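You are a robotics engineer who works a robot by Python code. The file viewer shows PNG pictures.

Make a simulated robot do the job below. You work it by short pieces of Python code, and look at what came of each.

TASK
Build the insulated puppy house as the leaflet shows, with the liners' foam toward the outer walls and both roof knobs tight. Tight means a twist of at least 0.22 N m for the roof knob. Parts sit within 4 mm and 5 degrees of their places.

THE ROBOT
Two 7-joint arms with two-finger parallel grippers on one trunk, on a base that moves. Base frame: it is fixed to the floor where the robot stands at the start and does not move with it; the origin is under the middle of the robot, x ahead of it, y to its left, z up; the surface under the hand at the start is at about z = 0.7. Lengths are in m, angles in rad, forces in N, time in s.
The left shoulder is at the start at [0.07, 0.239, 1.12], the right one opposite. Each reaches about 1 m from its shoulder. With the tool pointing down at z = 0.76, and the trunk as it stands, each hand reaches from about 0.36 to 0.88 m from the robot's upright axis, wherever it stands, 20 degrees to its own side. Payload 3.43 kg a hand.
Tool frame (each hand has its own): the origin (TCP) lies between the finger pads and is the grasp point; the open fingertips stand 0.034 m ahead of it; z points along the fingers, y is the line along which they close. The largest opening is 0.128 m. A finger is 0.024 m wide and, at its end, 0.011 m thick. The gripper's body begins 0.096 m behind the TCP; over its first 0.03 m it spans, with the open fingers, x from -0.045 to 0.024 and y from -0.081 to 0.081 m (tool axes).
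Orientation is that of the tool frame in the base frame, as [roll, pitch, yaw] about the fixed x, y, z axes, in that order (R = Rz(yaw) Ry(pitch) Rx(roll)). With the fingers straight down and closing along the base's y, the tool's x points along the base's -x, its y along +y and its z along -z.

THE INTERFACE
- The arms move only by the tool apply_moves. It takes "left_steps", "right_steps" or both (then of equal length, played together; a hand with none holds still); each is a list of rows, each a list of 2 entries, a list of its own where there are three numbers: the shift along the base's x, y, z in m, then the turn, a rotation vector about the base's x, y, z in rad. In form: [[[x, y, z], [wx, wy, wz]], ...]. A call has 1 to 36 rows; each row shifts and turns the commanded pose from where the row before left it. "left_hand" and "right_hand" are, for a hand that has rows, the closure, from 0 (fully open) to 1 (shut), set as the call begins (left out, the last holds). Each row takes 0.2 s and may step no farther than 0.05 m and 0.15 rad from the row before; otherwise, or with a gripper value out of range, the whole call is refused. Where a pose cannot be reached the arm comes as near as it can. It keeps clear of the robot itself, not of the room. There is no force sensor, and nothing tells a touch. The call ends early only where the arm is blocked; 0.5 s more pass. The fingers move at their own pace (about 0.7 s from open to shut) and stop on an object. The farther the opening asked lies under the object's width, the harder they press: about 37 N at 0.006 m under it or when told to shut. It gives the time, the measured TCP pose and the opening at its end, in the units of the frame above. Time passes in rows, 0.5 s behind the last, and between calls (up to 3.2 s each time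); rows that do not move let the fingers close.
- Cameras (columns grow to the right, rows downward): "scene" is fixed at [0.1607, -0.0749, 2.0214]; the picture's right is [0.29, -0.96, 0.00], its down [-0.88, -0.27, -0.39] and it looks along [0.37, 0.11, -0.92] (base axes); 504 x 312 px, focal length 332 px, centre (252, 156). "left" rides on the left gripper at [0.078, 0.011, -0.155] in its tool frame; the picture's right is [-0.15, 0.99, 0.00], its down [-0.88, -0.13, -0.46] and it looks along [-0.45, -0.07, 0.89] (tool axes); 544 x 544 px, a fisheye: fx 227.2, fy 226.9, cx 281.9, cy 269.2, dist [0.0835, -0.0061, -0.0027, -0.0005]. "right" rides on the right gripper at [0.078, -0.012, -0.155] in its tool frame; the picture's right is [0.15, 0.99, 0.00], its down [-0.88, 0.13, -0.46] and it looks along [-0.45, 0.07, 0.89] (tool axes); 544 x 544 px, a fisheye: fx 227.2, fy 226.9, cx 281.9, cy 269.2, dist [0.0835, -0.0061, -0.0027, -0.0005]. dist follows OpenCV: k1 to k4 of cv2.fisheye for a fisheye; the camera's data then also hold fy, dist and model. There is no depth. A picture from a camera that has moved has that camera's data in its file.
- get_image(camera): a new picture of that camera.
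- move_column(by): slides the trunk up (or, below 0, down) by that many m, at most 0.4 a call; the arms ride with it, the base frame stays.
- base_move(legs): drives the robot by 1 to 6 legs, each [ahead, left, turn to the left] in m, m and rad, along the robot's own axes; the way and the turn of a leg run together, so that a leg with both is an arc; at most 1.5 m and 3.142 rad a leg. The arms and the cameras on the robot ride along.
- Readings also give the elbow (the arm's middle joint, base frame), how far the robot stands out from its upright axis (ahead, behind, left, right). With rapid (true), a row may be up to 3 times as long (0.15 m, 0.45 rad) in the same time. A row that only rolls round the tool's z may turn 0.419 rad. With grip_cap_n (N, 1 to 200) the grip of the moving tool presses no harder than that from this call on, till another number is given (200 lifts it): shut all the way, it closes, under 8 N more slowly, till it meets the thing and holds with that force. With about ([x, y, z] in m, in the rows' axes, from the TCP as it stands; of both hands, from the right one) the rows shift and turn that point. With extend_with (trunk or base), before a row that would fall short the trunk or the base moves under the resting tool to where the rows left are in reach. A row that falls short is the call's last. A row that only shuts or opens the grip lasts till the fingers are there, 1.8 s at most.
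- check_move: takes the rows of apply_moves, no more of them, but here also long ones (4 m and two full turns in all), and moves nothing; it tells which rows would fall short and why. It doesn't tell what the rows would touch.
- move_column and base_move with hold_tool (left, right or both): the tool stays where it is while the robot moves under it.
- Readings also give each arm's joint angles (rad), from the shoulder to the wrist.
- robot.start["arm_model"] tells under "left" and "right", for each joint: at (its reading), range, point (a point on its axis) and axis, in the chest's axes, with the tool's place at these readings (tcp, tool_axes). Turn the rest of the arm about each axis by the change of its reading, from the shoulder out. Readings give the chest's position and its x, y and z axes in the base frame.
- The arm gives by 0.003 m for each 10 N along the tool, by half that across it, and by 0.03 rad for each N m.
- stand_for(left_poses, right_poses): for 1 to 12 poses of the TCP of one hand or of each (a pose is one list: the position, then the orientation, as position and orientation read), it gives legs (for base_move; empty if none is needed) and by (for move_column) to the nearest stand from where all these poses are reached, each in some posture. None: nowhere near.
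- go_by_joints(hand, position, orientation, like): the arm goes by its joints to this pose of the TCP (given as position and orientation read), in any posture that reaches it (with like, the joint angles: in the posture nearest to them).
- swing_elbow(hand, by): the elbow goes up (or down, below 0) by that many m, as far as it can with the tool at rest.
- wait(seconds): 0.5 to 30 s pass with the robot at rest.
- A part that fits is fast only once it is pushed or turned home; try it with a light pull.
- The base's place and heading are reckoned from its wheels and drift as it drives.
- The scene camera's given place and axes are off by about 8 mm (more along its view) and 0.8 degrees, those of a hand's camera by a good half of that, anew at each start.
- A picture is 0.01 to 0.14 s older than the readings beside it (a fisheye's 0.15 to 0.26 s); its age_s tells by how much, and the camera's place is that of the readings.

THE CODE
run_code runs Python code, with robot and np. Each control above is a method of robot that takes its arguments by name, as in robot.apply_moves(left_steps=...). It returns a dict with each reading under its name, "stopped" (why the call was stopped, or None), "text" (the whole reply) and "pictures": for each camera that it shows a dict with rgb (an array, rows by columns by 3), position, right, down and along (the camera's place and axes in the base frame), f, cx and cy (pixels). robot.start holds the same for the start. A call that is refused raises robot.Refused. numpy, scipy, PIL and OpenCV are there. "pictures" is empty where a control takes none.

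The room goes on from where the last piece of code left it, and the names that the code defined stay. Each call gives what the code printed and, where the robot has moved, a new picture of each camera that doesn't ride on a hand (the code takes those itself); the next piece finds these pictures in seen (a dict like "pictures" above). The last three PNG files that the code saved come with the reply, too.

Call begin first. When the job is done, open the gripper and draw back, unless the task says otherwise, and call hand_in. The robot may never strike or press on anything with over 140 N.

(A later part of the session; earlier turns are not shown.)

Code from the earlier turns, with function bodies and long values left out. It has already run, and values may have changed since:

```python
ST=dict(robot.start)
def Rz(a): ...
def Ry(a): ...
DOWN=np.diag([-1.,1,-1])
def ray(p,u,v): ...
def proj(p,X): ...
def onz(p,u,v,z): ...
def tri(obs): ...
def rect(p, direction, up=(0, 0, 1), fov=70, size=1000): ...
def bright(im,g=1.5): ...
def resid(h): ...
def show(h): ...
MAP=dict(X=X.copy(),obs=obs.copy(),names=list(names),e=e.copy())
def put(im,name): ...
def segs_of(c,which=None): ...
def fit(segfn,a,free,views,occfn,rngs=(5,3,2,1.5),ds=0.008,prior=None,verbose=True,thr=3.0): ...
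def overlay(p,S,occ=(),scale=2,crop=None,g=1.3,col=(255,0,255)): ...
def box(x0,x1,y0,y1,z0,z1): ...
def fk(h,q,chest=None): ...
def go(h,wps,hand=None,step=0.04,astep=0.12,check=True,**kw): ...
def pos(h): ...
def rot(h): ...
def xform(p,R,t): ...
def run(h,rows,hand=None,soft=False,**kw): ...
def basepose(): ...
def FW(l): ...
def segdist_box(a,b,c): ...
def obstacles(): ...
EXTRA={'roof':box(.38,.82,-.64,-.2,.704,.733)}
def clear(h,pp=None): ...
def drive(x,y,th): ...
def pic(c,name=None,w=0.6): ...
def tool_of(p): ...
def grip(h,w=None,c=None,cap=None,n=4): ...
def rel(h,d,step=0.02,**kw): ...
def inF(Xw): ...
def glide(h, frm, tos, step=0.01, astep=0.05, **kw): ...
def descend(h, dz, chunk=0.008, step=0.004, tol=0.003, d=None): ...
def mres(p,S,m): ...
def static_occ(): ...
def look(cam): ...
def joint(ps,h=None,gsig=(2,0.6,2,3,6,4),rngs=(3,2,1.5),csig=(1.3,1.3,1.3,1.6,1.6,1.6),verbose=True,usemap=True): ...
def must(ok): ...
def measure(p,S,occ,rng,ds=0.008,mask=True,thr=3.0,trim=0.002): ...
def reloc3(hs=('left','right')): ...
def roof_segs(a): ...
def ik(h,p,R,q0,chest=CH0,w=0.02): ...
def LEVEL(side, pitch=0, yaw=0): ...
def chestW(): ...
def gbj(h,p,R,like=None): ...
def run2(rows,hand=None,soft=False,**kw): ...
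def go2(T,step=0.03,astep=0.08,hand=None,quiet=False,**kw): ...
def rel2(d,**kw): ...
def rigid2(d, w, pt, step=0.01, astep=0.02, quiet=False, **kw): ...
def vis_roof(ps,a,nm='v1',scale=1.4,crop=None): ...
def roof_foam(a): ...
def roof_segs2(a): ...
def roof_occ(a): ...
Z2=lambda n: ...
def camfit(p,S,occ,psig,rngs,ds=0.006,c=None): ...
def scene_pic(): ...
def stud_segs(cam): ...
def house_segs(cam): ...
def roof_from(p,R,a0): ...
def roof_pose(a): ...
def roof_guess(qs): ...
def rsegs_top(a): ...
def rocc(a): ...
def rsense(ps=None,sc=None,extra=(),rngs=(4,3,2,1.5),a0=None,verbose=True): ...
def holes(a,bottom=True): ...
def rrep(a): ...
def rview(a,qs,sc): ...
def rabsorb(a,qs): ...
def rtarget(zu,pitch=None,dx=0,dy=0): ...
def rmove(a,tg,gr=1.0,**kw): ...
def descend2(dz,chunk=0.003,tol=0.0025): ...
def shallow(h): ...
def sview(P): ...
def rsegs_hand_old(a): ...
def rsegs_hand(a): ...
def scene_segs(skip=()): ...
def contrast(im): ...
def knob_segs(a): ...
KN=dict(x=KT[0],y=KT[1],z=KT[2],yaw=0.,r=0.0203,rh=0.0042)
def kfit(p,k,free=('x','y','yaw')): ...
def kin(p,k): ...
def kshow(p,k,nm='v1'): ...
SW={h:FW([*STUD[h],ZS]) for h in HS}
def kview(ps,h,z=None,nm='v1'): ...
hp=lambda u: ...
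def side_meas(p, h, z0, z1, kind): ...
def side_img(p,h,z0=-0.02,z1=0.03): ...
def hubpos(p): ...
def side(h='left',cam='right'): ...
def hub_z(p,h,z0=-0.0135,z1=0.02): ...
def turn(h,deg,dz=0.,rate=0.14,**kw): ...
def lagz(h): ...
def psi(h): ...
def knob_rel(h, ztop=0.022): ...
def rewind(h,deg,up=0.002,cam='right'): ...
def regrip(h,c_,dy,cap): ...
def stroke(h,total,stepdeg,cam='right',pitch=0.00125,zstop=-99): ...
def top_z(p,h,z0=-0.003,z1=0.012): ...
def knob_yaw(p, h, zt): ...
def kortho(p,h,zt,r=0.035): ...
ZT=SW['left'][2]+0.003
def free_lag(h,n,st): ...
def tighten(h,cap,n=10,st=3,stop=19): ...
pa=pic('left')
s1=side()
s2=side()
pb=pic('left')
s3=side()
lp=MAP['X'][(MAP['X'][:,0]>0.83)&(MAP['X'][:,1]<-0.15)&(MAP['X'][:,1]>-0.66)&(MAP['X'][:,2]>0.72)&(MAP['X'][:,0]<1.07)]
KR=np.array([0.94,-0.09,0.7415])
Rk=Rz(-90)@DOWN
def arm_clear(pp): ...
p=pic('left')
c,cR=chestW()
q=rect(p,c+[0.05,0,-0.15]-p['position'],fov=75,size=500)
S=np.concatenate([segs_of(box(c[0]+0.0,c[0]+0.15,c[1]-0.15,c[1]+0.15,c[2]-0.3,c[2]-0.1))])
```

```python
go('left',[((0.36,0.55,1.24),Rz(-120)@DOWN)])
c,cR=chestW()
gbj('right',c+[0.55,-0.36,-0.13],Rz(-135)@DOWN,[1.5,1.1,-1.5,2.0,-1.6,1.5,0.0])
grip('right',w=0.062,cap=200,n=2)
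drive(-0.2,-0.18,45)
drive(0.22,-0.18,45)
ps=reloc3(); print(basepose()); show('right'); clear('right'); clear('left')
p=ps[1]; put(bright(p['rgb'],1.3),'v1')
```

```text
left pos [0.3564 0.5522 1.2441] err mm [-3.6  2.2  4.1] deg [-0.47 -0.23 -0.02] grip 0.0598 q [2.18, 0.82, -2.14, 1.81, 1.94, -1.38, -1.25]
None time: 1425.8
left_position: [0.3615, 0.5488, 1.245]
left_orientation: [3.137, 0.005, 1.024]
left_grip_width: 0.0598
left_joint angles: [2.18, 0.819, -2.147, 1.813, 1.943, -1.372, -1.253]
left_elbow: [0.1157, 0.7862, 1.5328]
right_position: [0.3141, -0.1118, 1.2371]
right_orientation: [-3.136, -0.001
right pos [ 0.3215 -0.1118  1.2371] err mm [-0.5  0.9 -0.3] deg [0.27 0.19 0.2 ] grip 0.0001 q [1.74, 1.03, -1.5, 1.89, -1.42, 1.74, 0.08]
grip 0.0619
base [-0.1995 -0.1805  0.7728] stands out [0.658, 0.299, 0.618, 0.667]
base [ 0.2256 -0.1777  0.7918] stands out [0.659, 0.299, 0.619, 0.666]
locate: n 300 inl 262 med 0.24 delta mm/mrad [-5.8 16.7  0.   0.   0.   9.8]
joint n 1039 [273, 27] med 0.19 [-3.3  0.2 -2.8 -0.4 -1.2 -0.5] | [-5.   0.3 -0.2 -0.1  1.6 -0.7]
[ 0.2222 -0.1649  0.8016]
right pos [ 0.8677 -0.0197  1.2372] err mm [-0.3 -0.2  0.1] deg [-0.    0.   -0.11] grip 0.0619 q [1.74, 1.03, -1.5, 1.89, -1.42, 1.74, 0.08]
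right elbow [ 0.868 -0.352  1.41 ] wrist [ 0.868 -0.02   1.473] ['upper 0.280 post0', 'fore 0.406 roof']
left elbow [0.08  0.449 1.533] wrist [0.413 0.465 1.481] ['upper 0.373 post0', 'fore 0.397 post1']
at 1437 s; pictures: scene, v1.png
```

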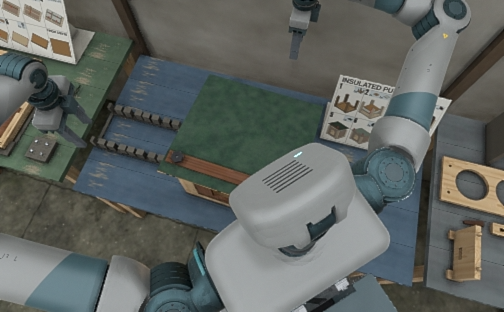

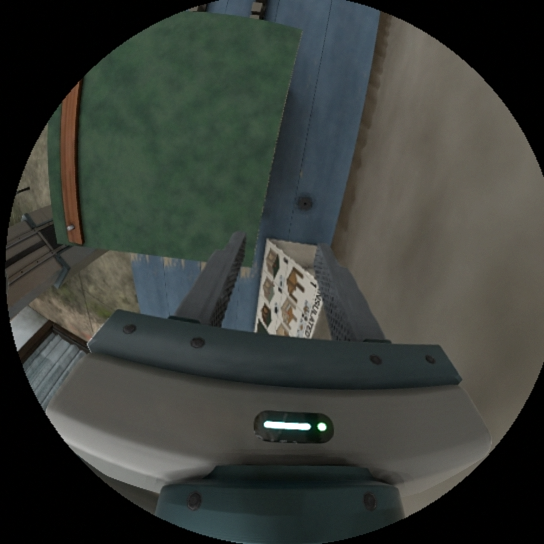

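```python
p=ps[1]; k0=onz(p,305,203,0.7195); print(k0)
Rk=Rz(-90)@DOWN
go('right',[((k0[0],k0[1],1.15),Rk),((k0[0],k0[1],1.0),Rk)],step=0.03); clear('right')
A1=look('right')
KN2=fit(knob_segs,dict(KN,x=k0[0],y=k0[1],z=0.7195),['x','y'],[A1],lambda a:[],rngs=(4,3,2),ds=0.002)
go('right',[((KN2['x'],KN2['y'],0.88),Rk)],step=0.025); clear('right')
A2=pic('right'); KN2=knob_yaw.__globals__['fit'](knob_segs,KN2,['x','y'],[A2],lambda a:[],rngs=(4,3,2),ds=0.002)
put(overlay(A2,np.concatenate([knob_segs(KN2),scene_segs()]),static_occ()),'v1')
pl=pic('left'); q=rect(pl,np.array([0.9,-0.12,1.0])-pl['position'],fov=50,size=600); put(bright(q['rgb'],1.3),'v2')
```

```text
[ 0.9406 -0.0594  0.7195]
right pos [ 0.9404 -0.0594  0.9997] err mm [-0.2  0.  -0.3] deg [-0.11  0.03  0.11] grip 0.0619 q [1.36, 1.09, -1.63, 1.7, -1.71, 1.34, -0.14]
right elbow [ 0.862 -0.378  1.317] wrist [ 0.94  -0.059  1.236] ['upper 0.279 post0', 'fore 0.224 roof']
joint n 61 [0] med 0.82 [-1.6  1.3  0.2  0.5  0.7 -0.4]
n 86 med 0.53 x=0.9396(0.0004) y=-0.0616(0.0006)
right pos [ 0.9383 -0.0614  0.8806] err mm [-1.3  0.3  0.6] deg [-0.11 -0.09  0.11] grip 0.0619 q [1.19, 1.0, -1.7, 1.55, -1.79, 1.12, -0.17]
right elbow [ 0.856 -0.353  1.268] wrist [ 0.937 -0.062  1.117] ['upper 0.277 post0', 'fore 0.121 roof']
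n 66 med 0.67 x=0.9412(0.0006) y=-0.0647(0.0005)
at 1442 s; pictures: scene, v1.png, v2.png
```

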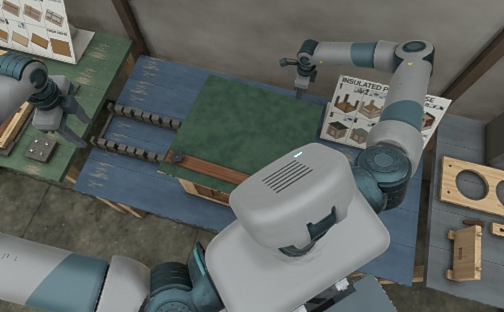

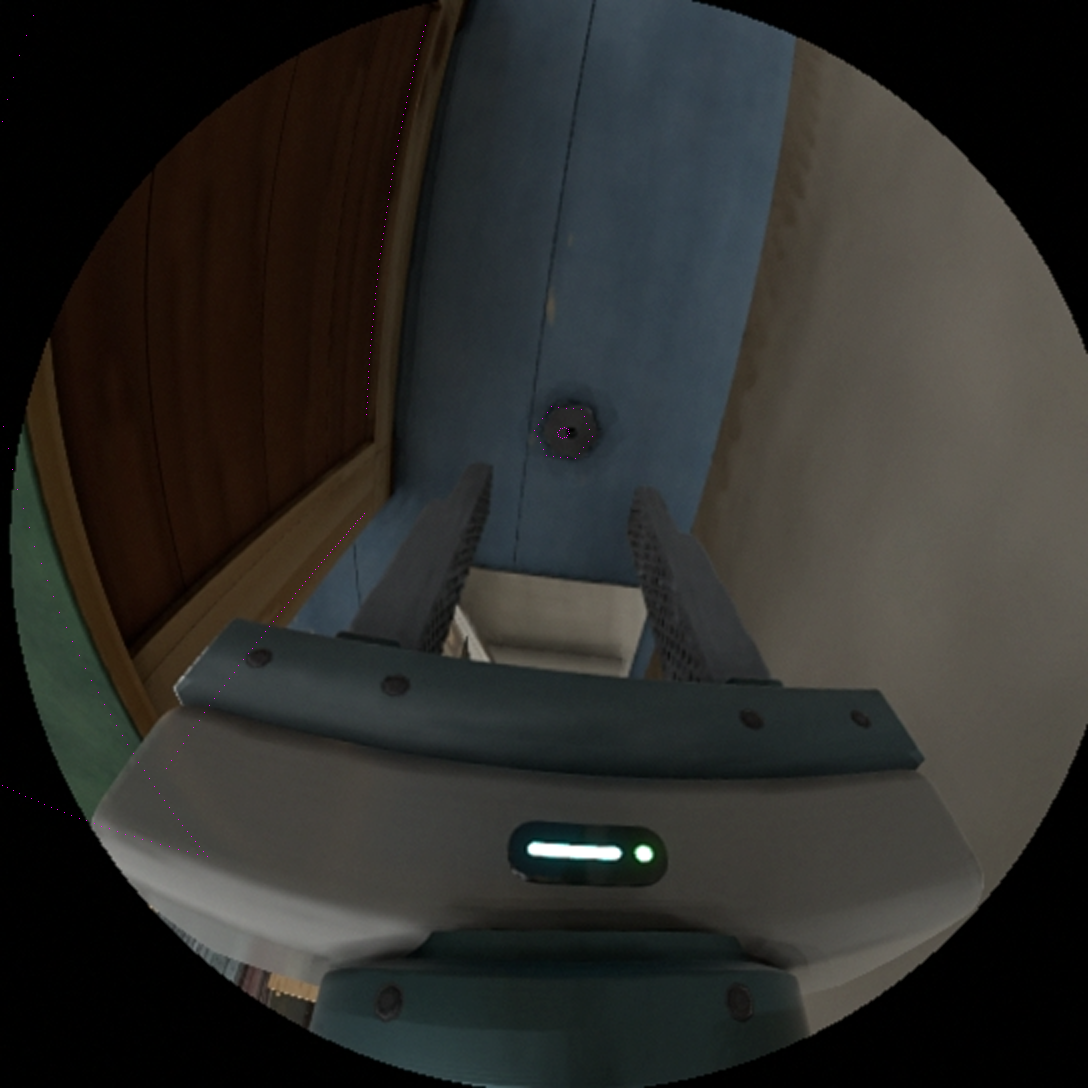

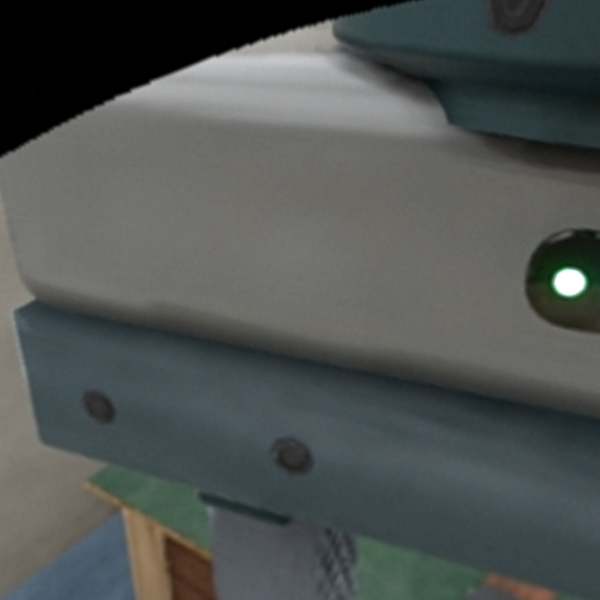

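```python
def knob_best(p,k0):
    best=None
    for y in range(0,60,10):
        k=dict(k0,yaw=float(y))
        k=fit(knob_segs,k,['x','y'],[p],lambda a:[],rngs=(4,3,2),ds=0.002,verbose=False)
        k=fit(knob_segs,k,['x','y','yaw'],[p],lambda a:[],rngs=(2,1.5),ds=0.002,verbose=False)
        S=knob_segs(k); m=measure(p,S,[],1.5,0.002); sc_=np.sum(np.exp(-0.5*(mres(p,S,m)/0.3)**2))
        if best is None or sc_>best[0]: best=(sc_,k)
    print(round(best[0]),{a:round(b,4) for a,b in best[1].items()}); return best[1]
KN2=knob_best(A2,dict(KN2,x=KN2['x']+0.003))
go('right',[((KN2['x'],KN2['y']+0.04,0.80),Rk)],step=0.02); clear('right')
A3=pic('right'); k3=knob_best(A3,KN2)
go('right',[((KN2['x'],KN2['y'],0.785),Rk)],step=0.02); clear('right')
A4=pic('right'); k4=knob_best(A4,k3)
X,e=tri([(p,*proj(p,[k['x'],k['y'],k['z']])) for p,k in((A2,KN2),(A3,k3),(A4,k4))]); print(X,e)
kshow(A4,k4)
```

```text
52 {'x': 0.9465, 'y': -0.0637, 'z': 0.7195, 'yaw': 23.1654, 'r': 0.0207, 'rh': 0.004}
right pos [ 0.9462 -0.0226  0.7991] err mm [-0.4  1.1 -0.9] deg [-0.11 -0.09  0.11] grip 0.0619 q [1.09, 0.83, -1.71, 1.28, -1.78, 1.01, -0.24]
right elbow [ 0.849 -0.29   1.218] wrist [ 0.946 -0.023  1.035] ['upper 0.210 roof', 'fore 0.075 roof']
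48 {'x': 0.9462, 'y': -0.0614, 'z': 0.7195, 'yaw': 0.1646, 'r': 0.0207, 'rh': 0.004}
right pos [ 0.9469 -0.0617  0.7861] err mm [0.3 2.  1.1] deg [-0.06 -0.09  0.22] grip 0.0619 q [1.05, 0.89, -1.71, 1.32, -1.79, 0.97, -0.26]
right elbow [ 0.846 -0.32   1.218] wrist [ 0.946 -0.063  1.022] ['upper 0.225 roof', 'fore 0.072 roof']
47 {'x': 0.947, 'y': -0.0621, 'z': 0.7195, 'yaw': -3.5377, 'r': 0.0207, 'rh': 0.004}
[ 0.947  -0.0657  0.7105] [[0.0, -0.2], [0.4, -0.1], [-0.4, 0.3]]
at 1447 s; pictures: scene, v1.png
```

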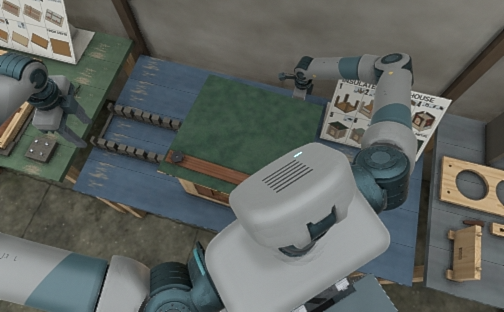

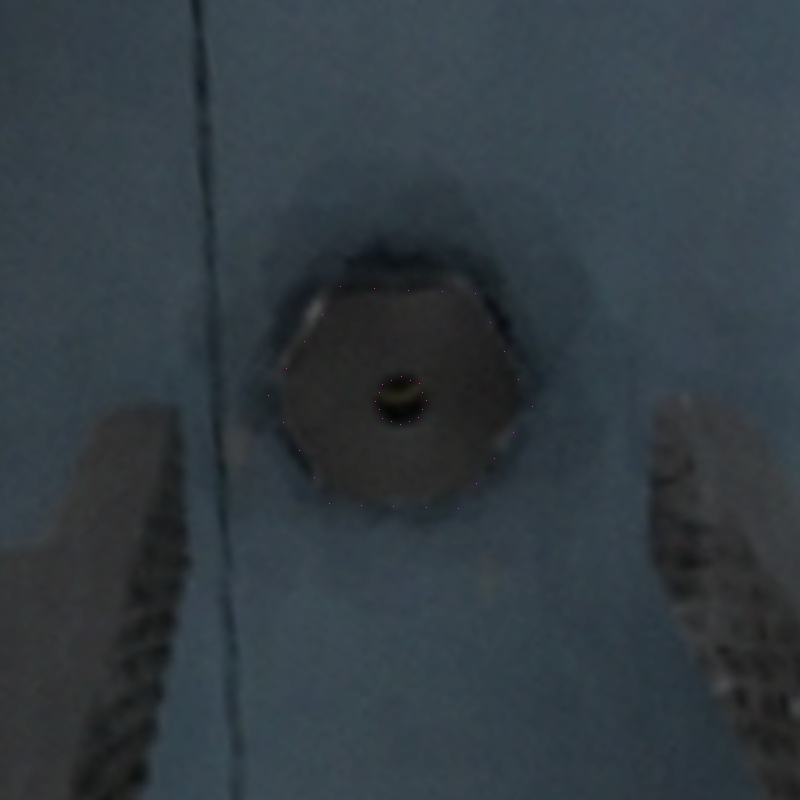

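```python
obs=[(A3,k3),(A4,k4)]
for ps_ in(-55,-125):
    go('right',[((k4['x'],k4['y'],0.775),Rz(ps_)@DOWN)],step=0.02); clear('right')
    p=pic('right'); obs.append((p,knob_best(p,k4)))
X,e=tri([(p,*proj(p,[k['x'],k['y'],k['z']])) for p,k in obs]); print(X,e)
kk=fit(knob_segs,dict(k4,yaw=0.),['x','y','z','yaw'],[p for p,k in obs],lambda a:[],rngs=(2,1.5),ds=0.002)
kshow(p,kk); print(kin(p,kk)*1000)
```

```text
right pos [ 0.9483 -0.0605  0.7744] err mm [ 1.3  1.6 -0.6] deg [-0.27 -0.01 -0.17] grip 0.0619 q [1.05, 0.87, -1.74, 1.28, -1.77, 0.94, -0.88]
right elbow [ 0.845 -0.31   1.213] wrist [ 0.948 -0.06   1.01 ] ['upper 0.216 roof', 'fore 0.069 roof']
31 {'x': 0.9466, 'y': -0.0618, 'z': 0.7195, 'yaw': 21.4168, 'r': 0.0207, 'rh': 0.004}
right pos [ 0.9465 -0.0595  0.7758] err mm [-0.5  2.6  0.8] deg [-0.06  0.22  0.1 ] grip 0.0619 q [1.01, 0.88, -1.66, 1.28, -1.8, 0.98, 0.33]
right elbow [ 0.841 -0.316  1.206] wrist [ 0.947 -0.06   1.012] ['upper 0.213 roof', 'fore 0.068 roof']
41 {'x': 0.9463, 'y': -0.0619, 'z': 0.7195, 'yaw': 19.6916, 'r': 0.0207, 'rh': 0.004}
[ 0.9465 -0.0617  0.7197] [[0.2, 0.4], [-0.4, -0.4], [-0.0, 0.0], [0.2, -0.2]]
n 323 med 0.25 x=0.9465(0.0001) y=-0.0616(0.0003) z=0.7201(0.0008) yaw=-6.0176(1.9474)
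[-1.4508  1.2472 54.8096]
at 1452 s; pictures: scene, v1.png
```

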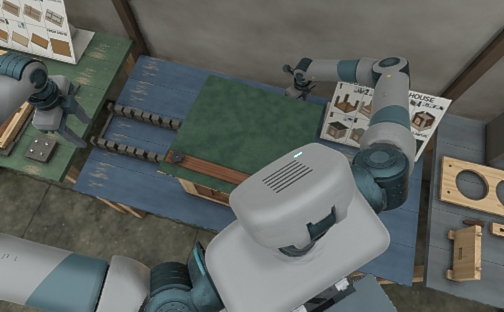

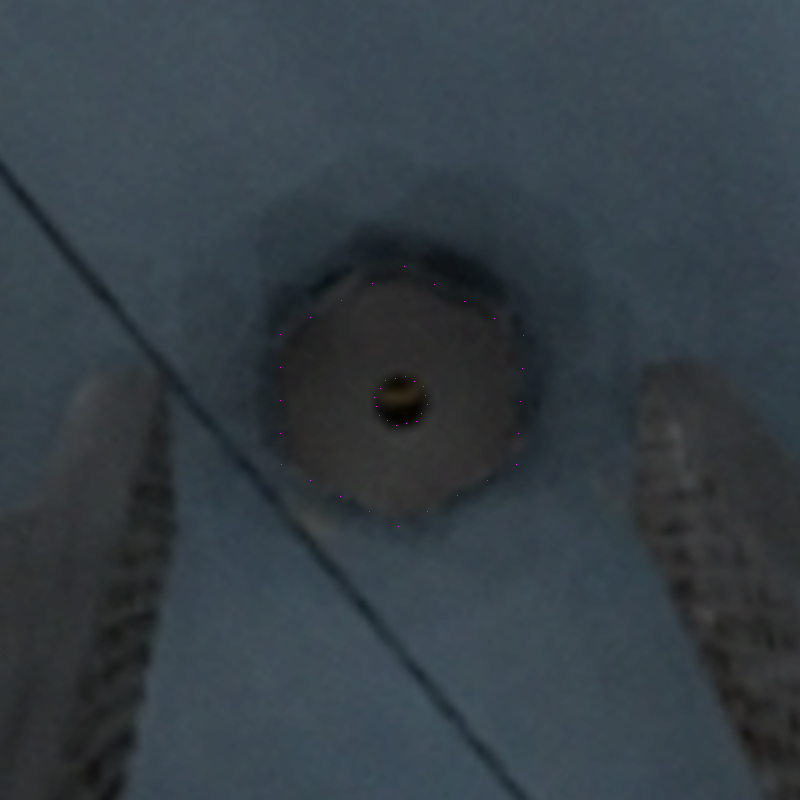

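```python
Rk=Rz(-123)@DOWN
glide('right',tool_of(p),[(np.array([kk['x'],kk['y'],kk['z']+0.034]),Rk)],step=0.006)
p=pic('right'); k=fit(knob_segs,kk,['x','y'],[p],lambda a:[],rngs=(3,2,1.5),ds=0.002); c_=kin(p,k); print(c_*1000); clear('right')
rel('right',rot('right')@[c_[0],c_[1],0],quiet=True)
must(descend('right',c_[2]-0.0225,chunk=0.004))
p=pic('right'); k=fit(knob_segs,k,['x','y'],[p],lambda a:[],rngs=(3,2,1.5),ds=0.002); c_=kin(p,k); print(c_*1000); clear('right')
if abs(c_[0])>0.0007: rel('right',rot('right')@[c_[0],c_[1],0],quiet=True)
grip('right',w=0.044,n=3); grip('right',c=1,cap=200,n=4)
p=pic('right'); k=fit(knob_segs,k,['x','y'],[p],lambda a:[],rngs=(3,2,1.5),ds=0.002); KIN=kin(p,k); print(KIN*1000)
rel('right',[0,0.0,0.02],step=0.01); c_,dy,p,k=knob_rel('right',KIN[2]); print(c_*1000); kshow(p,k)
```

```text
right pos [ 0.9473 -0.0629  0.7556] err mm [0.3 1.1 1.4] deg [ 0.09  0.01 -0.11] grip 0.0619 q [0.98, 0.85, -1.66, 1.23, -1.8, 0.94, 0.28]
n 96 med 0.23 x=0.9471(0.0002) y=-0.0617(0.0002)
[ 0.3027 -0.654  33.6911]
right elbow [ 0.837 -0.312  1.194] wrist [ 0.946 -0.064  0.991] ['upper 0.200 roof', 'fore 0.058 roof']
down 0.011191140996103799 lag 0.6 turn [-0.1   0.06 -0.  ]
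n 84 med 0.24 x=0.9467(0.0002) y=-0.0631(0.0002)
[ 0.3179 -0.1534 23.8322]
right elbow [ 0.835 -0.307  1.188] wrist [ 0.946 -0.063  0.981] ['upper 0.192 roof', 'fore 0.053 roof']
grip 0.0443
grip 0.038
n 68 med 0.15 x=0.9466(0.0002) y=-0.0633(0.0002)
[ 0.1005  0.4419 23.015 ]
right pos [ 0.9461 -0.0622  0.7633] err mm [-0.5  1.1  0.3] deg [-0.06 -0.1   0.01] grip 0.038 q [0.99, 0.86, -1.66, 1.26, -1.82, 0.96, 0.3]
[ 0.2508  0.4075 23.0175]
at 1462 s; pictures: scene, v1.png
```

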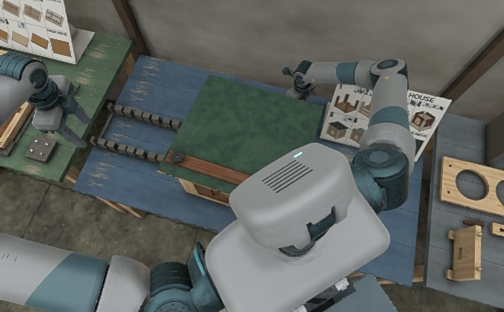

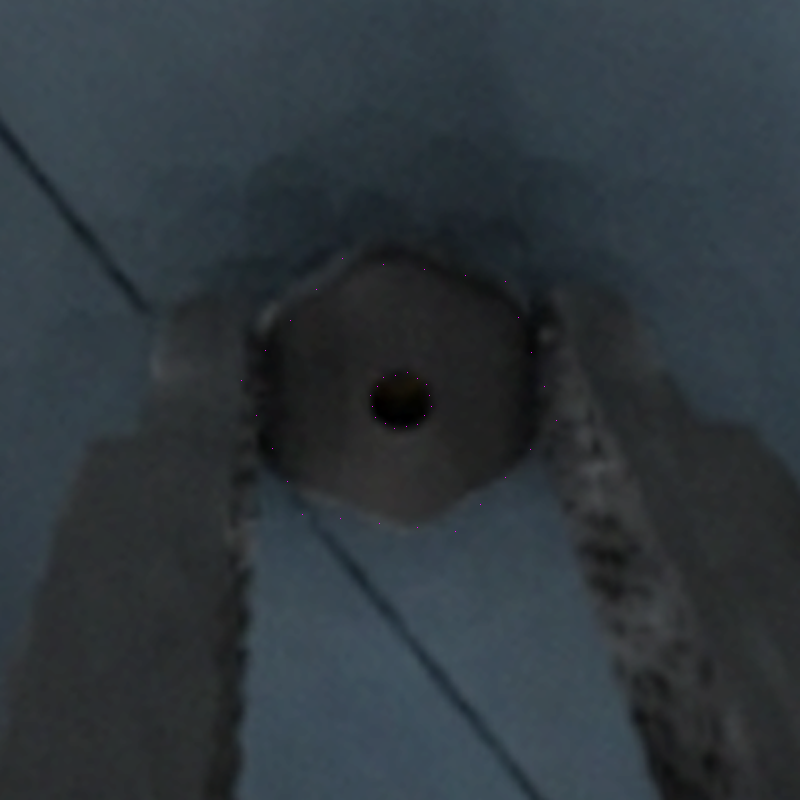

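```python
KIN=np.array([0.0002,0.0003,0.023])
go('right',[((0.95,-0.062,0.80),Rz(-90)@DOWN),((0.95,-0.062,1.15),None),((0.87,-0.03,1.23),None)],step=0.03); clear('right')
drive(-0.245,-0.09,0)
ps=reloc3(); print(basepose())
rel('right',[0.05,-0.05,0],step=0.04)
c,cR=chestW()
gbj('left',c+[0.62,0.2,-0.10],LEVEL(1,0,-10),[1.1,0.7,-1.6,2.2,-0.6,-1.4,0.0])
ps=reloc3(); show('right')
```

```text
right pos [ 0.8695 -0.028   1.2294] err mm [-0.5  2.  -0.6] deg [-0.06 -0.09 -0.24] grip 0.038 q [1.68, 1.06, -1.45, 1.91, -1.46, 1.75, 0.09]
right elbow [ 0.866 -0.361  1.401] wrist [ 0.869 -0.029  1.465] ['upper 0.283 post0', 'fore 0.399 roof']
base [-0.2441 -0.0905  0.0016] stands out [0.658, 0.299, 0.618, 0.675]
locate: n 422 inl 379 med 0.32 delta mm/mrad [ 2.2 -3.   0.   0.   0.  -5.8]
joint n 1257 [270, 151] med 0.16 [-1.6  0.4 -2.4 -0.  -0.6  0.5] | [-0.6  0.2 -2.3  0.3  1.  -1.6]
[-0.2429 -0.0884 -0.0022]
right pos [ 0.3534 -0.5062  1.2304] err mm [-0.2  0.7  0.1] deg [0. 0. 0.] grip 0.038 q [1.68, 1.03, -1.45, 1.68, -1.49, 1.78, -0.12]
None time: 1478.5
left_position: [0.3788, 0.0968, 1.2672]
left_orientation: [1.573, -0.003, 1.374]
left_grip_width: 0.0598
left_joint angles: [1.347, 0.965, -1.644, 2.452, -0.295, -1.332, 0.061]
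left_elbow: [0.0962, 0.4769, 1.2975]
right_position: [0.3392, -0.5193, 1.2305]
right_orientation: [3.141, 0.00
left pos [0.3783 0.1109 1.2672] err mm [ 0.3 -1.3  0.6] deg [0.19 0.09 0.15] grip 0.0598 q [1.35, 0.96, -1.64, 2.45, -0.3, -1.33, 0.06]
locate: n 143 inl 133 med 0.37 delta mm/mrad [-0.3  2.5  0.   0.   0.  -1.5]
joint n 673 [2, 136] med 0.22 [-1.3 -2.2 -2.1 -1.8 -2.3 -0.7] | [ 2.3 -1.3 -1.4  1.   1.3  0.3]
right pos [ 0.3528 -0.5031  1.2306] err mm [0.4 0.9 0.3] deg [0. 0. 0.] grip 0.038 q [1.7, 1.03, -1.46, 1.67, -1.49, 1.78, -0.12]
at 1479 s; pictures: scene
```

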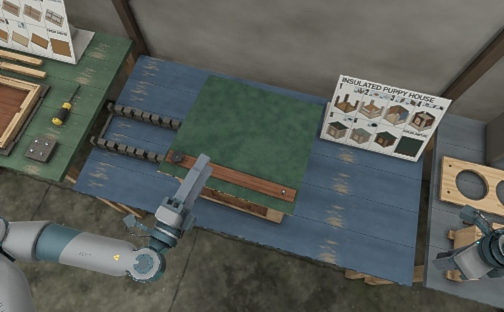

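```python
Rl_=LEVEL(1,-6,-25)
go('left',[((0.32,-0.05,1.18),LEVEL(1,0,-25)),((0.322,-0.122,1.07),LEVEL(1,0,-25))],hand=1,step=0.035); clear('left')
pl=look('left'); print(tool_of(pl)[0]-pos('left'))
go('left',[((0.351,-0.136,1.066),Rl_)],step=0.015); clear('left')
S_=SW['right']
go('right',[((0.43,-0.22,1.2),Rz(-80)@DOWN),((S_[0],S_[1],1.18),Rz(-20)@DOWN)],astep=0.14)
j7=ST['right_joint angles'][6]; PS0=-20+np.degrees(j7+2.55); print(PS0)
Rs_=Rz(PS0)@DOWN
go('right',[(S_+[0,0,0.10],Rs_),(S_+[0,0,0.04+0.018]-Rs_[:,0]*0.028,Rs_)],step=0.02)
ps=joint([pic('right'),pic('left',w=0)]); kview(ps,'right')
```

```text
left pos [ 0.3207 -0.1215  1.0698] err mm [-1.3  0.5 -0.2] deg [0.1  0.22 0.16] grip 0.0002 q [0.98, 0.44, -1.82, 2.12, -0.75, -1.36, 0.11]
left elbow [0.155 0.307 1.129] wrist [ 0.106 -0.023  1.07 ] ['upper 0.211 roof', 'fore 0.221 roof']
joint n 169 [20] med 0.39 [-1.8 -0.5 -0.8  0.6  0.7 -1.6]
[-0.001  -0.0014  0.001 ]
left pos [ 0.351  -0.1364  1.0658] err mm [-0.  -0.4 -0.2] deg [0.17 0.1  0.05] grip 0.0002 q [0.97, 0.4, -1.82, 1.97, -0.87, -1.3, 0.22]
left elbow [0.159 0.29  1.124] wrist [ 0.138 -0.037  1.041] ['upper 0.204 roof', 'fore 0.207 roof']
right pos [ 0.4534 -0.0946  1.179 ] err mm [ 0.3  1.2 -1. ] deg [ 0.26  0.27 -0.13] grip 0.038 q [1.61, 0.18, -1.48, 1.21, -1.57, 1.68, -1.75]
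25.607440492413517
right pos [ 0.4773 -0.0827  1.1138] err mm [-1.1  1.  -1.2] deg [ 0.11  0.12 -0.17] grip 0.038 q [1.54, 0.11, -1.52, 1.07, -1.62, 1.59, -2.63]
joint n 978 [289, 21] med 0.18 [-1.  -3.  -0.2  0.6 -0.4  1.9] | [-1.1 -0.8  0.8 -0.1 -0.3 -1.4]
at 1491 s; pictures: scene, v1.png
```

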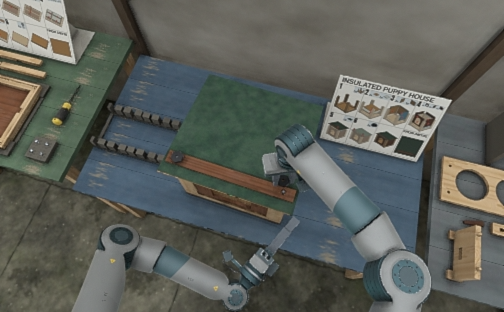

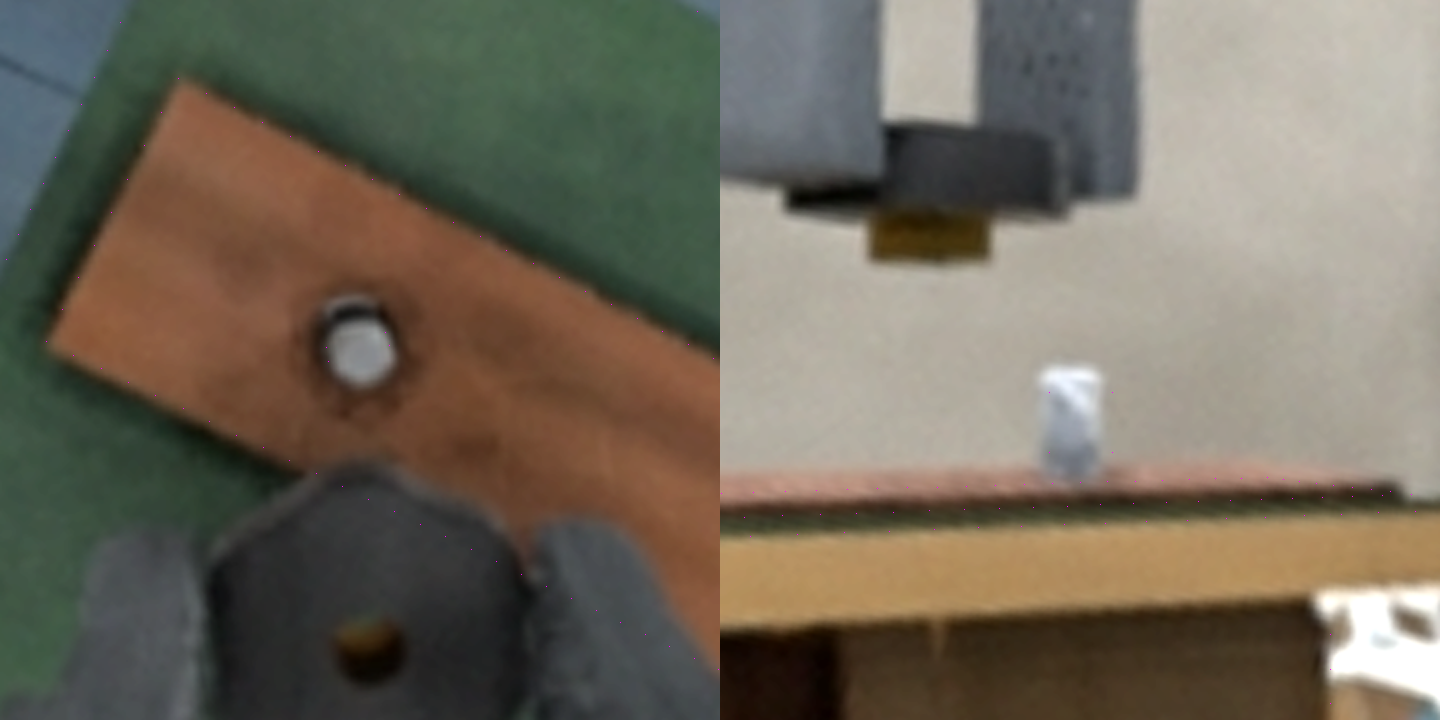

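```python
ST_=onz(ps[0]['q'],hp(362),hp(355),1.0561); print(inF(ST_)*1000)
d=ray(ps[1]['q'],hp(1071-720),hp(367)); o=ps[1]['position']; miss=(ST_-o)-d*((ST_-o)@d); print(miss*1000)
OBS={k:v for k,v in xform(ps[1],np.eye(3),miss).items() if k not in('sm','q')}
SW['right']=ST_
tp_,tR_=tool_of(ps[0]); ql=dict(ps[1]['q']); ql['position']=ql['position']+miss
Xh,e=tri([(ps[0]['q'],hp(369),hp(651)),(ql,hp(930-720),hp(131))]); print('knob top in tool',tR_.T@(Xh-tp_)*1000,e)
dd=ray(ql,hp(930-720),hp(261)); A=np.stack([dd,-tR_[:,2]],1); s_=np.linalg.lstsq(A,tp_-ql['position'],rcond=None)[0]; print('hub bottom',s_[1])
kt=tR_.T@(onz(ps[0]['q'],hp(369),hp(651),(tp_+tR_@[0,0,s_[1]-0.0172])[2])-tp_); print(kt*1000)
HUB=np.array([kt[0],kt[1],s_[1]])
d=SW['right']+[0,0,0.004]-hubpos(ps[0]); rel('right',[d[0],d[1],0],step=0.01,quiet=True); rel('right',[0,0,d[2]],step=0.005)
pr=look('right'); print((hubpos(pr)-SW['right'])*1000)
s1=side(cam='left'); kview([pr,s1],'right'); put(side_img(s1,'right'),'v2')
```

```text
[-165.9807 -175.2825 1056.1   ]
[-0.3915 -0.8675 -2.0908]
knob top in tool [-0.8453  0.6556 25.9016] [[-0.1, -0.1], [-0.2, -0.1]]
hub bottom 0.04345827121244444
[-1.033   0.7087 26.2598]
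right pos [ 0.4542 -0.0943  1.1041] err mm [ 0.4  0.1 -0.8] deg [ 0.06  0.22 -0.17] grip 0.038 q [1.52, 0.18, -1.52, 1.22, -1.63, 1.58, -2.55]
joint n 690 [254] med 0.17 [-0.8 -3.5 -1.   1.2 -1.1  1.4]
[-0.4185 -0.3422  4.6918]
at 1494 s; pictures: scene, v1.png, v2.png
```

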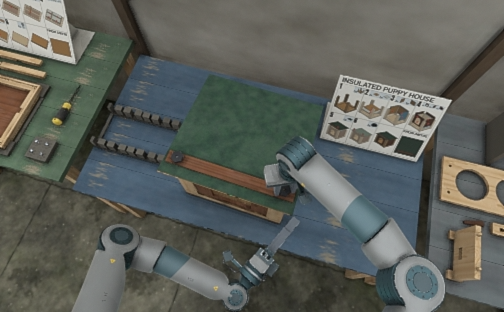

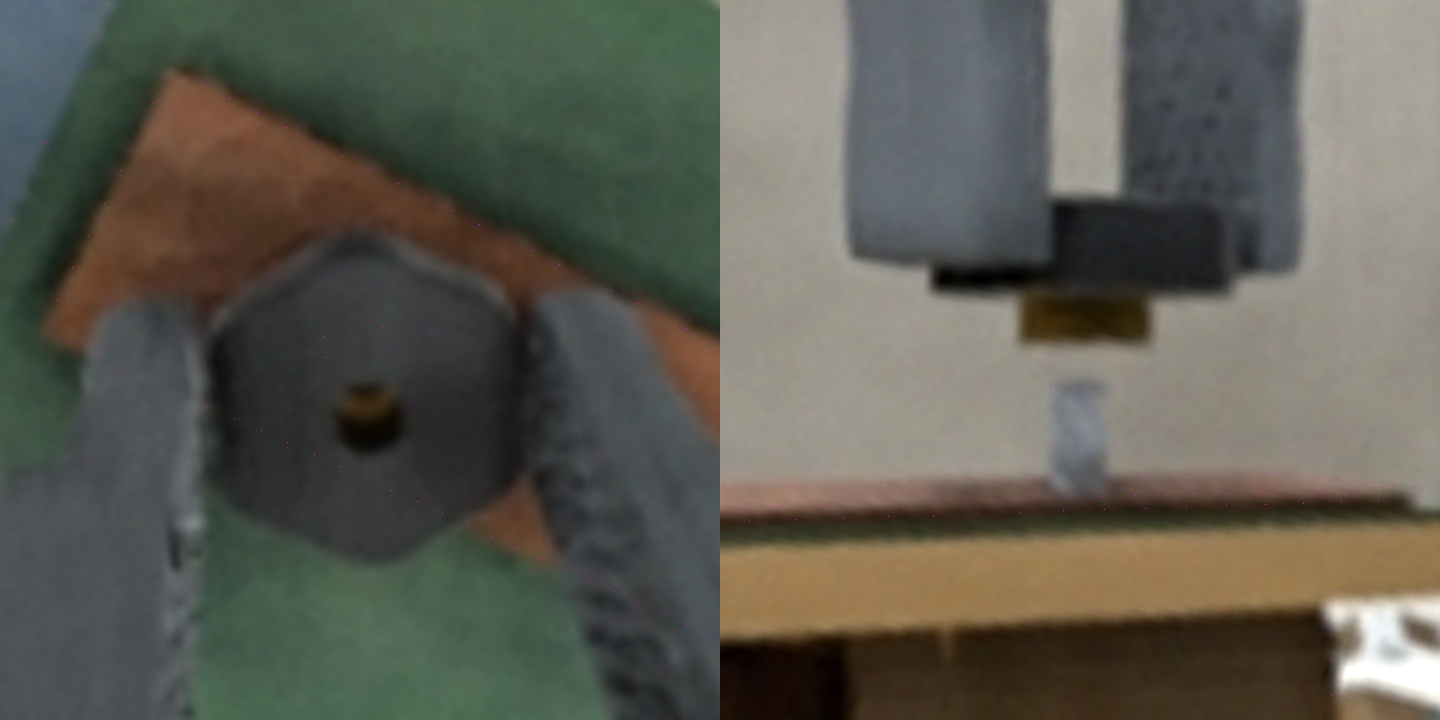

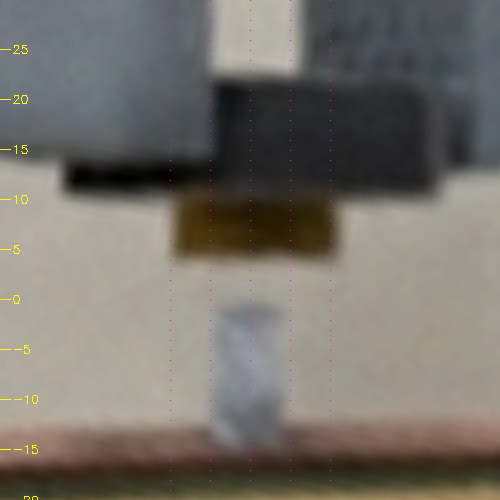

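```python
rel('right',[0.0005,0.0005,-0.0025],step=0.002,quiet=True)
imgs=[]; s1=side(cam='left'); z_prev=hub_z(s1,'right'); print(z_prev); imgs.append(side_img(s1,'right',-0.02,0.015)[:,100:400])
for i in range(10):
    rel('right',[0,0,-0.0015],step=0.001,quiet=True); p=side(cam='left'); z=hub_z(p,'right'); print(round(z,1),(resid('right')[0]*1000).round(1)); imgs.append(side_img(p,'right',-0.02,0.015)[:,100:400])
    if z_prev-z<0.45: break
    z_prev=z
put(np.hstack(imgs[:2]+imgs[2:][-3:]),'v1')
```

```text
1.90000000000011
0.7 [0.3 1.3 0.3]
-1.7 [-0.2  1.5 -1.9]
-3.6 [ 0.7 -0.1 -2. ]
-4.7 [-1.   1.7 -1.4]
-7.0 [-0.   1.  -1.2]
-9.1 [ 0.4  0.6 -2.1]
-9.3 [ 0.4  0.6 -0.6]
at 1505 s; pictures: scene, v1.png
```

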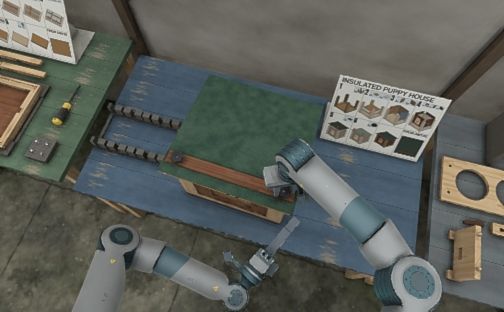

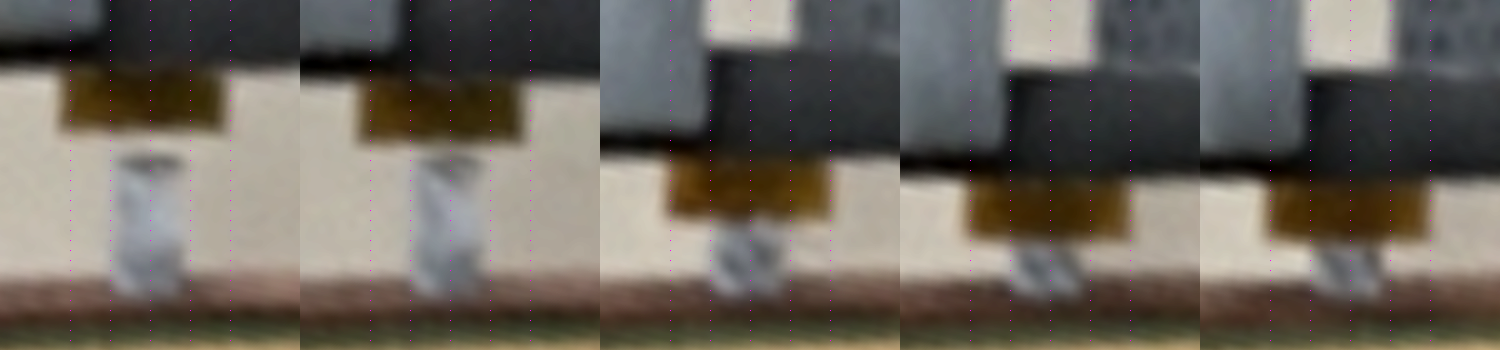

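```python
rel('right',[0,0,-0.001],step=0.001,quiet=True)
imgs=[]
for i in range(5):
    turn('right',-60,-0.0001); p=side(cam='left'); z=hub_z(p,'right'); imgs.append(side_img(p,'right',-0.02,0.015)[:,100:400])
    print(i,'hub %.1f'%z,(resid('right')[0]*1000).round(1),resid('right')[1].round(2),'lag %.1f'%lagz('right'),'j7',ST['right_joint angles'][6],ST['right_grip_width'])
    if lagz('right')>12 or z<-12.3: break
put(np.hstack(imgs),'v1')
```

```text
0 hub -9.4 [0.4 1.1 0.3] [ 0.35  0.25 -0.  ] lag -0.0 j7 -1.51 0.038
1 hub -9.4 [1.  1.8 1. ] [ 0.27 -0.23 -0.16] lag -2.8 j7 -0.456 0.038
2 hub -9.6 [1.4 1.6 0.9] [-0.06 -0.35 -0.09] lag -1.6 j7 0.588 0.038
3 hub -9.8 [0.3 1.8 0.7] [-0.3  -0.28  0.03] lag 0.6 j7 1.63 0.038
4 hub -10.2 [0.1 1.6 0.6] [-0.32  0.35  0.1 ] lag 1.8 j7 2.66 0.038
at 1519 s; pictures: scene, v1.png
```

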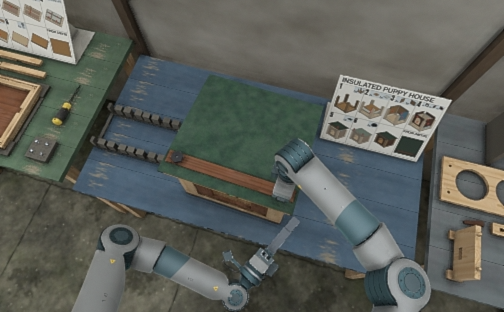

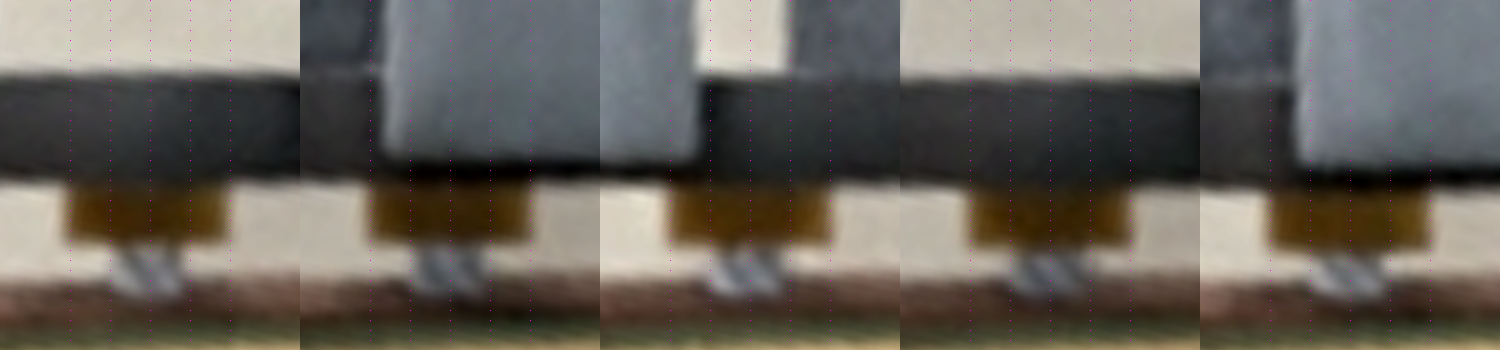

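```python
def rewind(h,deg,up=0.0,ztop=0.024):
    grip(h,w=0.056,n=3)
    if up: rel(h,[0,0,up],step=0.002,quiet=True)
    turn(h,deg,rate=0.15)
    c_,dy,p,k=knob_rel(h,ztop); print('knob in tool',(c_*1000).round(1),'j7',ST[h+'_joint angles'][6])
    return c_,dy,p,k
def regrip(h,c_,dy,cap):
    d=rot(h)@[c_[0],c_[1]-0.0005,0]; d[2]=0
    if np.linalg.norm(d)>0.0012: run(h,[[(d*0.7).tolist(),[0,0,0]]])
    grip(h,w=0.044,n=2,cap=cap); grip(h,c=1,cap=cap,n=7)
for s_ in range(3):
    c_,dy,p,k=rewind('right',300)
    if s_==0: put(side_img(side(cam='left'),'right'),'v2')
    regrip('right',c_,0,7); ok=stroke('right',300,100 if s_<2 else 60,cam='left')
    if not ok: break
p=pic('right'); put(kortho(p,'right',ZT),'v3')
```

```text
grip 0.056
knob in tool [ 0.3  0.2 24. ] j7 -2.555
grip 0.0457
grip 0.0386
100 hub -10.2 [ 0.4  0.5 -0.8] lag 3.1 j7 -0.808 0.0386
200 hub -10.4 [ 0.5  0.5 -0.8] lag 1.5 j7 0.934 0.0386
300 hub -10.8 [ 0.2  0.9 -1.3] lag 1.8 j7 2.665 0.0386
grip 0.0555
knob in tool [ 0.3  0.7 24. ] j7 -2.553
grip 0.044
grip 0.0383
100 hub -11.0 [1.1 1.3 1.3] lag -1.9 j7 -0.808 0.0383
200 hub -11.2 [1.7 1.1 1.3] lag 1.5 j7 0.929 0.0383
300 hub -11.8 [0.5 0.5 0.4] lag -0.2 j7 2.669 0.0383
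grip 0.0566
knob in tool [ 0.6  0.1 24. ] j7 -2.557
grip 0.0436
grip 0.0386
60 hub -12.2 [0.5 2.1 1.8] lag -3.0 j7 -1.511 0.0387
120 hub -12.3 [0.5 2.1 1.8] lag 2.2 j7 -0.459 0.0387
180 hub -12.3 [0.1 0.1 1.3] lag 2.4 j7 0.588 0.0387
240 hub -12.7 [ 0.  -0.1  1.3] lag 4.6 j7 1.627 0.0387
300 hub -12.5 [-0.1 -0.2  1.3] lag 3.8 j7 2.662 0.0386
at 1595 s; pictures: scene, v2.png, v1.png, v3.png
```

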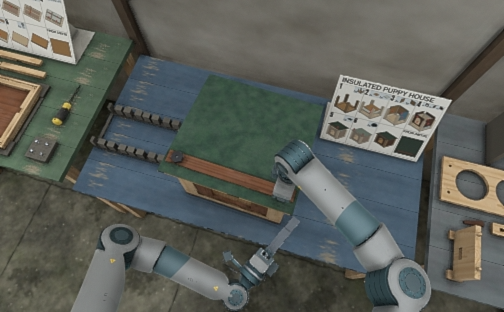

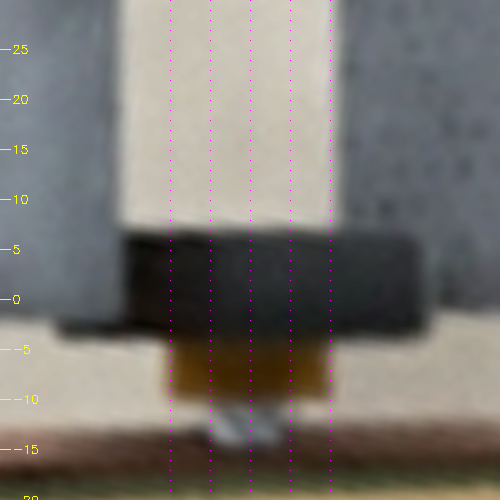

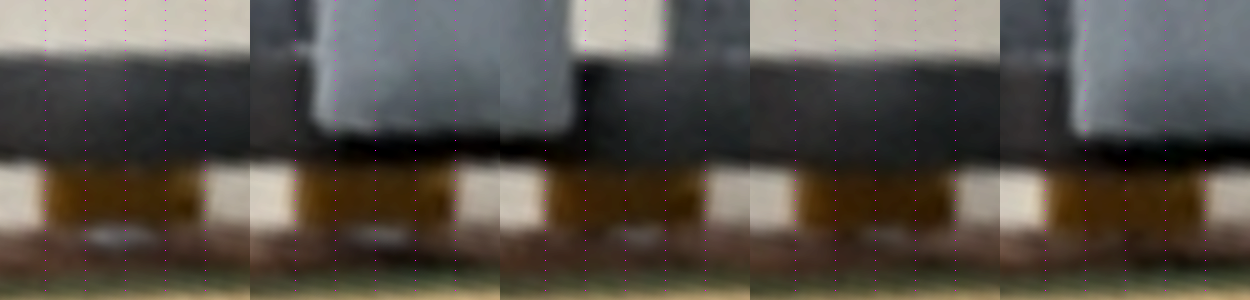

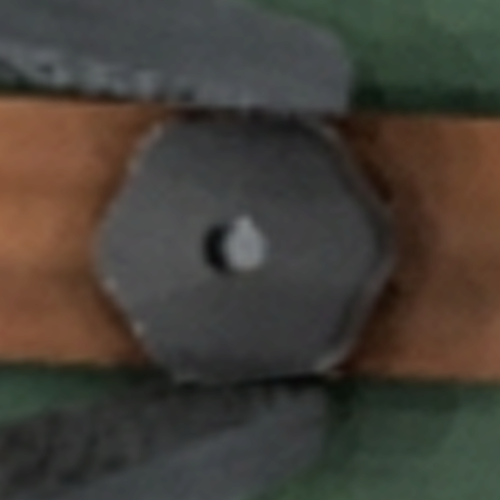

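```python
c_,dy,p,k=rewind('right',300,up=-0.0025,ztop=0.0225)
regrip('right',c_,0,7)
def inhand(h):
    p=pic(h); tp_,tR_=tool_of(p); t=tp_+tR_@[0,0,0.023]; return bright(rect(p,t-p['position'],up=tR_[:,0],fov=16,size=240)['rgb'],1.6)
ims=[inhand('right')]
for i in range(10):
    turn('right',-30,-0.0001); ims.append(inhand('right')); print((i+1)*30,'lag %.1f'%lagz('right'),ST['right_grip_width'],(resid('right')[0]*1000).round(1))
ims.append(ims[-1]*0)
put(np.vstack([np.hstack(ims[:6]),np.hstack(ims[6:])]),'v1'); put(side_img(side(cam='left'),'right'),'v2')
```

```text
grip 0.0565
knob in tool [ 0.3  0.7 22.5] j7 -2.557
grip 0.0445
grip 0.0386
30 lag -5.6 0.0386 [-0.1  0.4  3. ]
60 lag -0.0 0.0386 [-0.3  0.3  3. ]
90 lag -1.4 0.0386 [-0.5  0.2  3. ]
120 lag 3.2 0.0386 [-0.8  1.8  2.6]
150 lag -1.2 0.0384 [-0.7  1.8  2.6]
180 lag -2.6 0.0384 [-0.7  1.9  2.6]
210 lag 3.0 0.0384 [-0.8  2.   2.6]
240 lag 0.6 0.0384 [-0.8  2.   2.6]
270 lag 2.2 0.0383 [-0.8  2.3  2.7]
300 lag -0.2 0.0376 [-0.   1.1  3.8]
at 1628 s; pictures: scene, v1.png, v2.png
```

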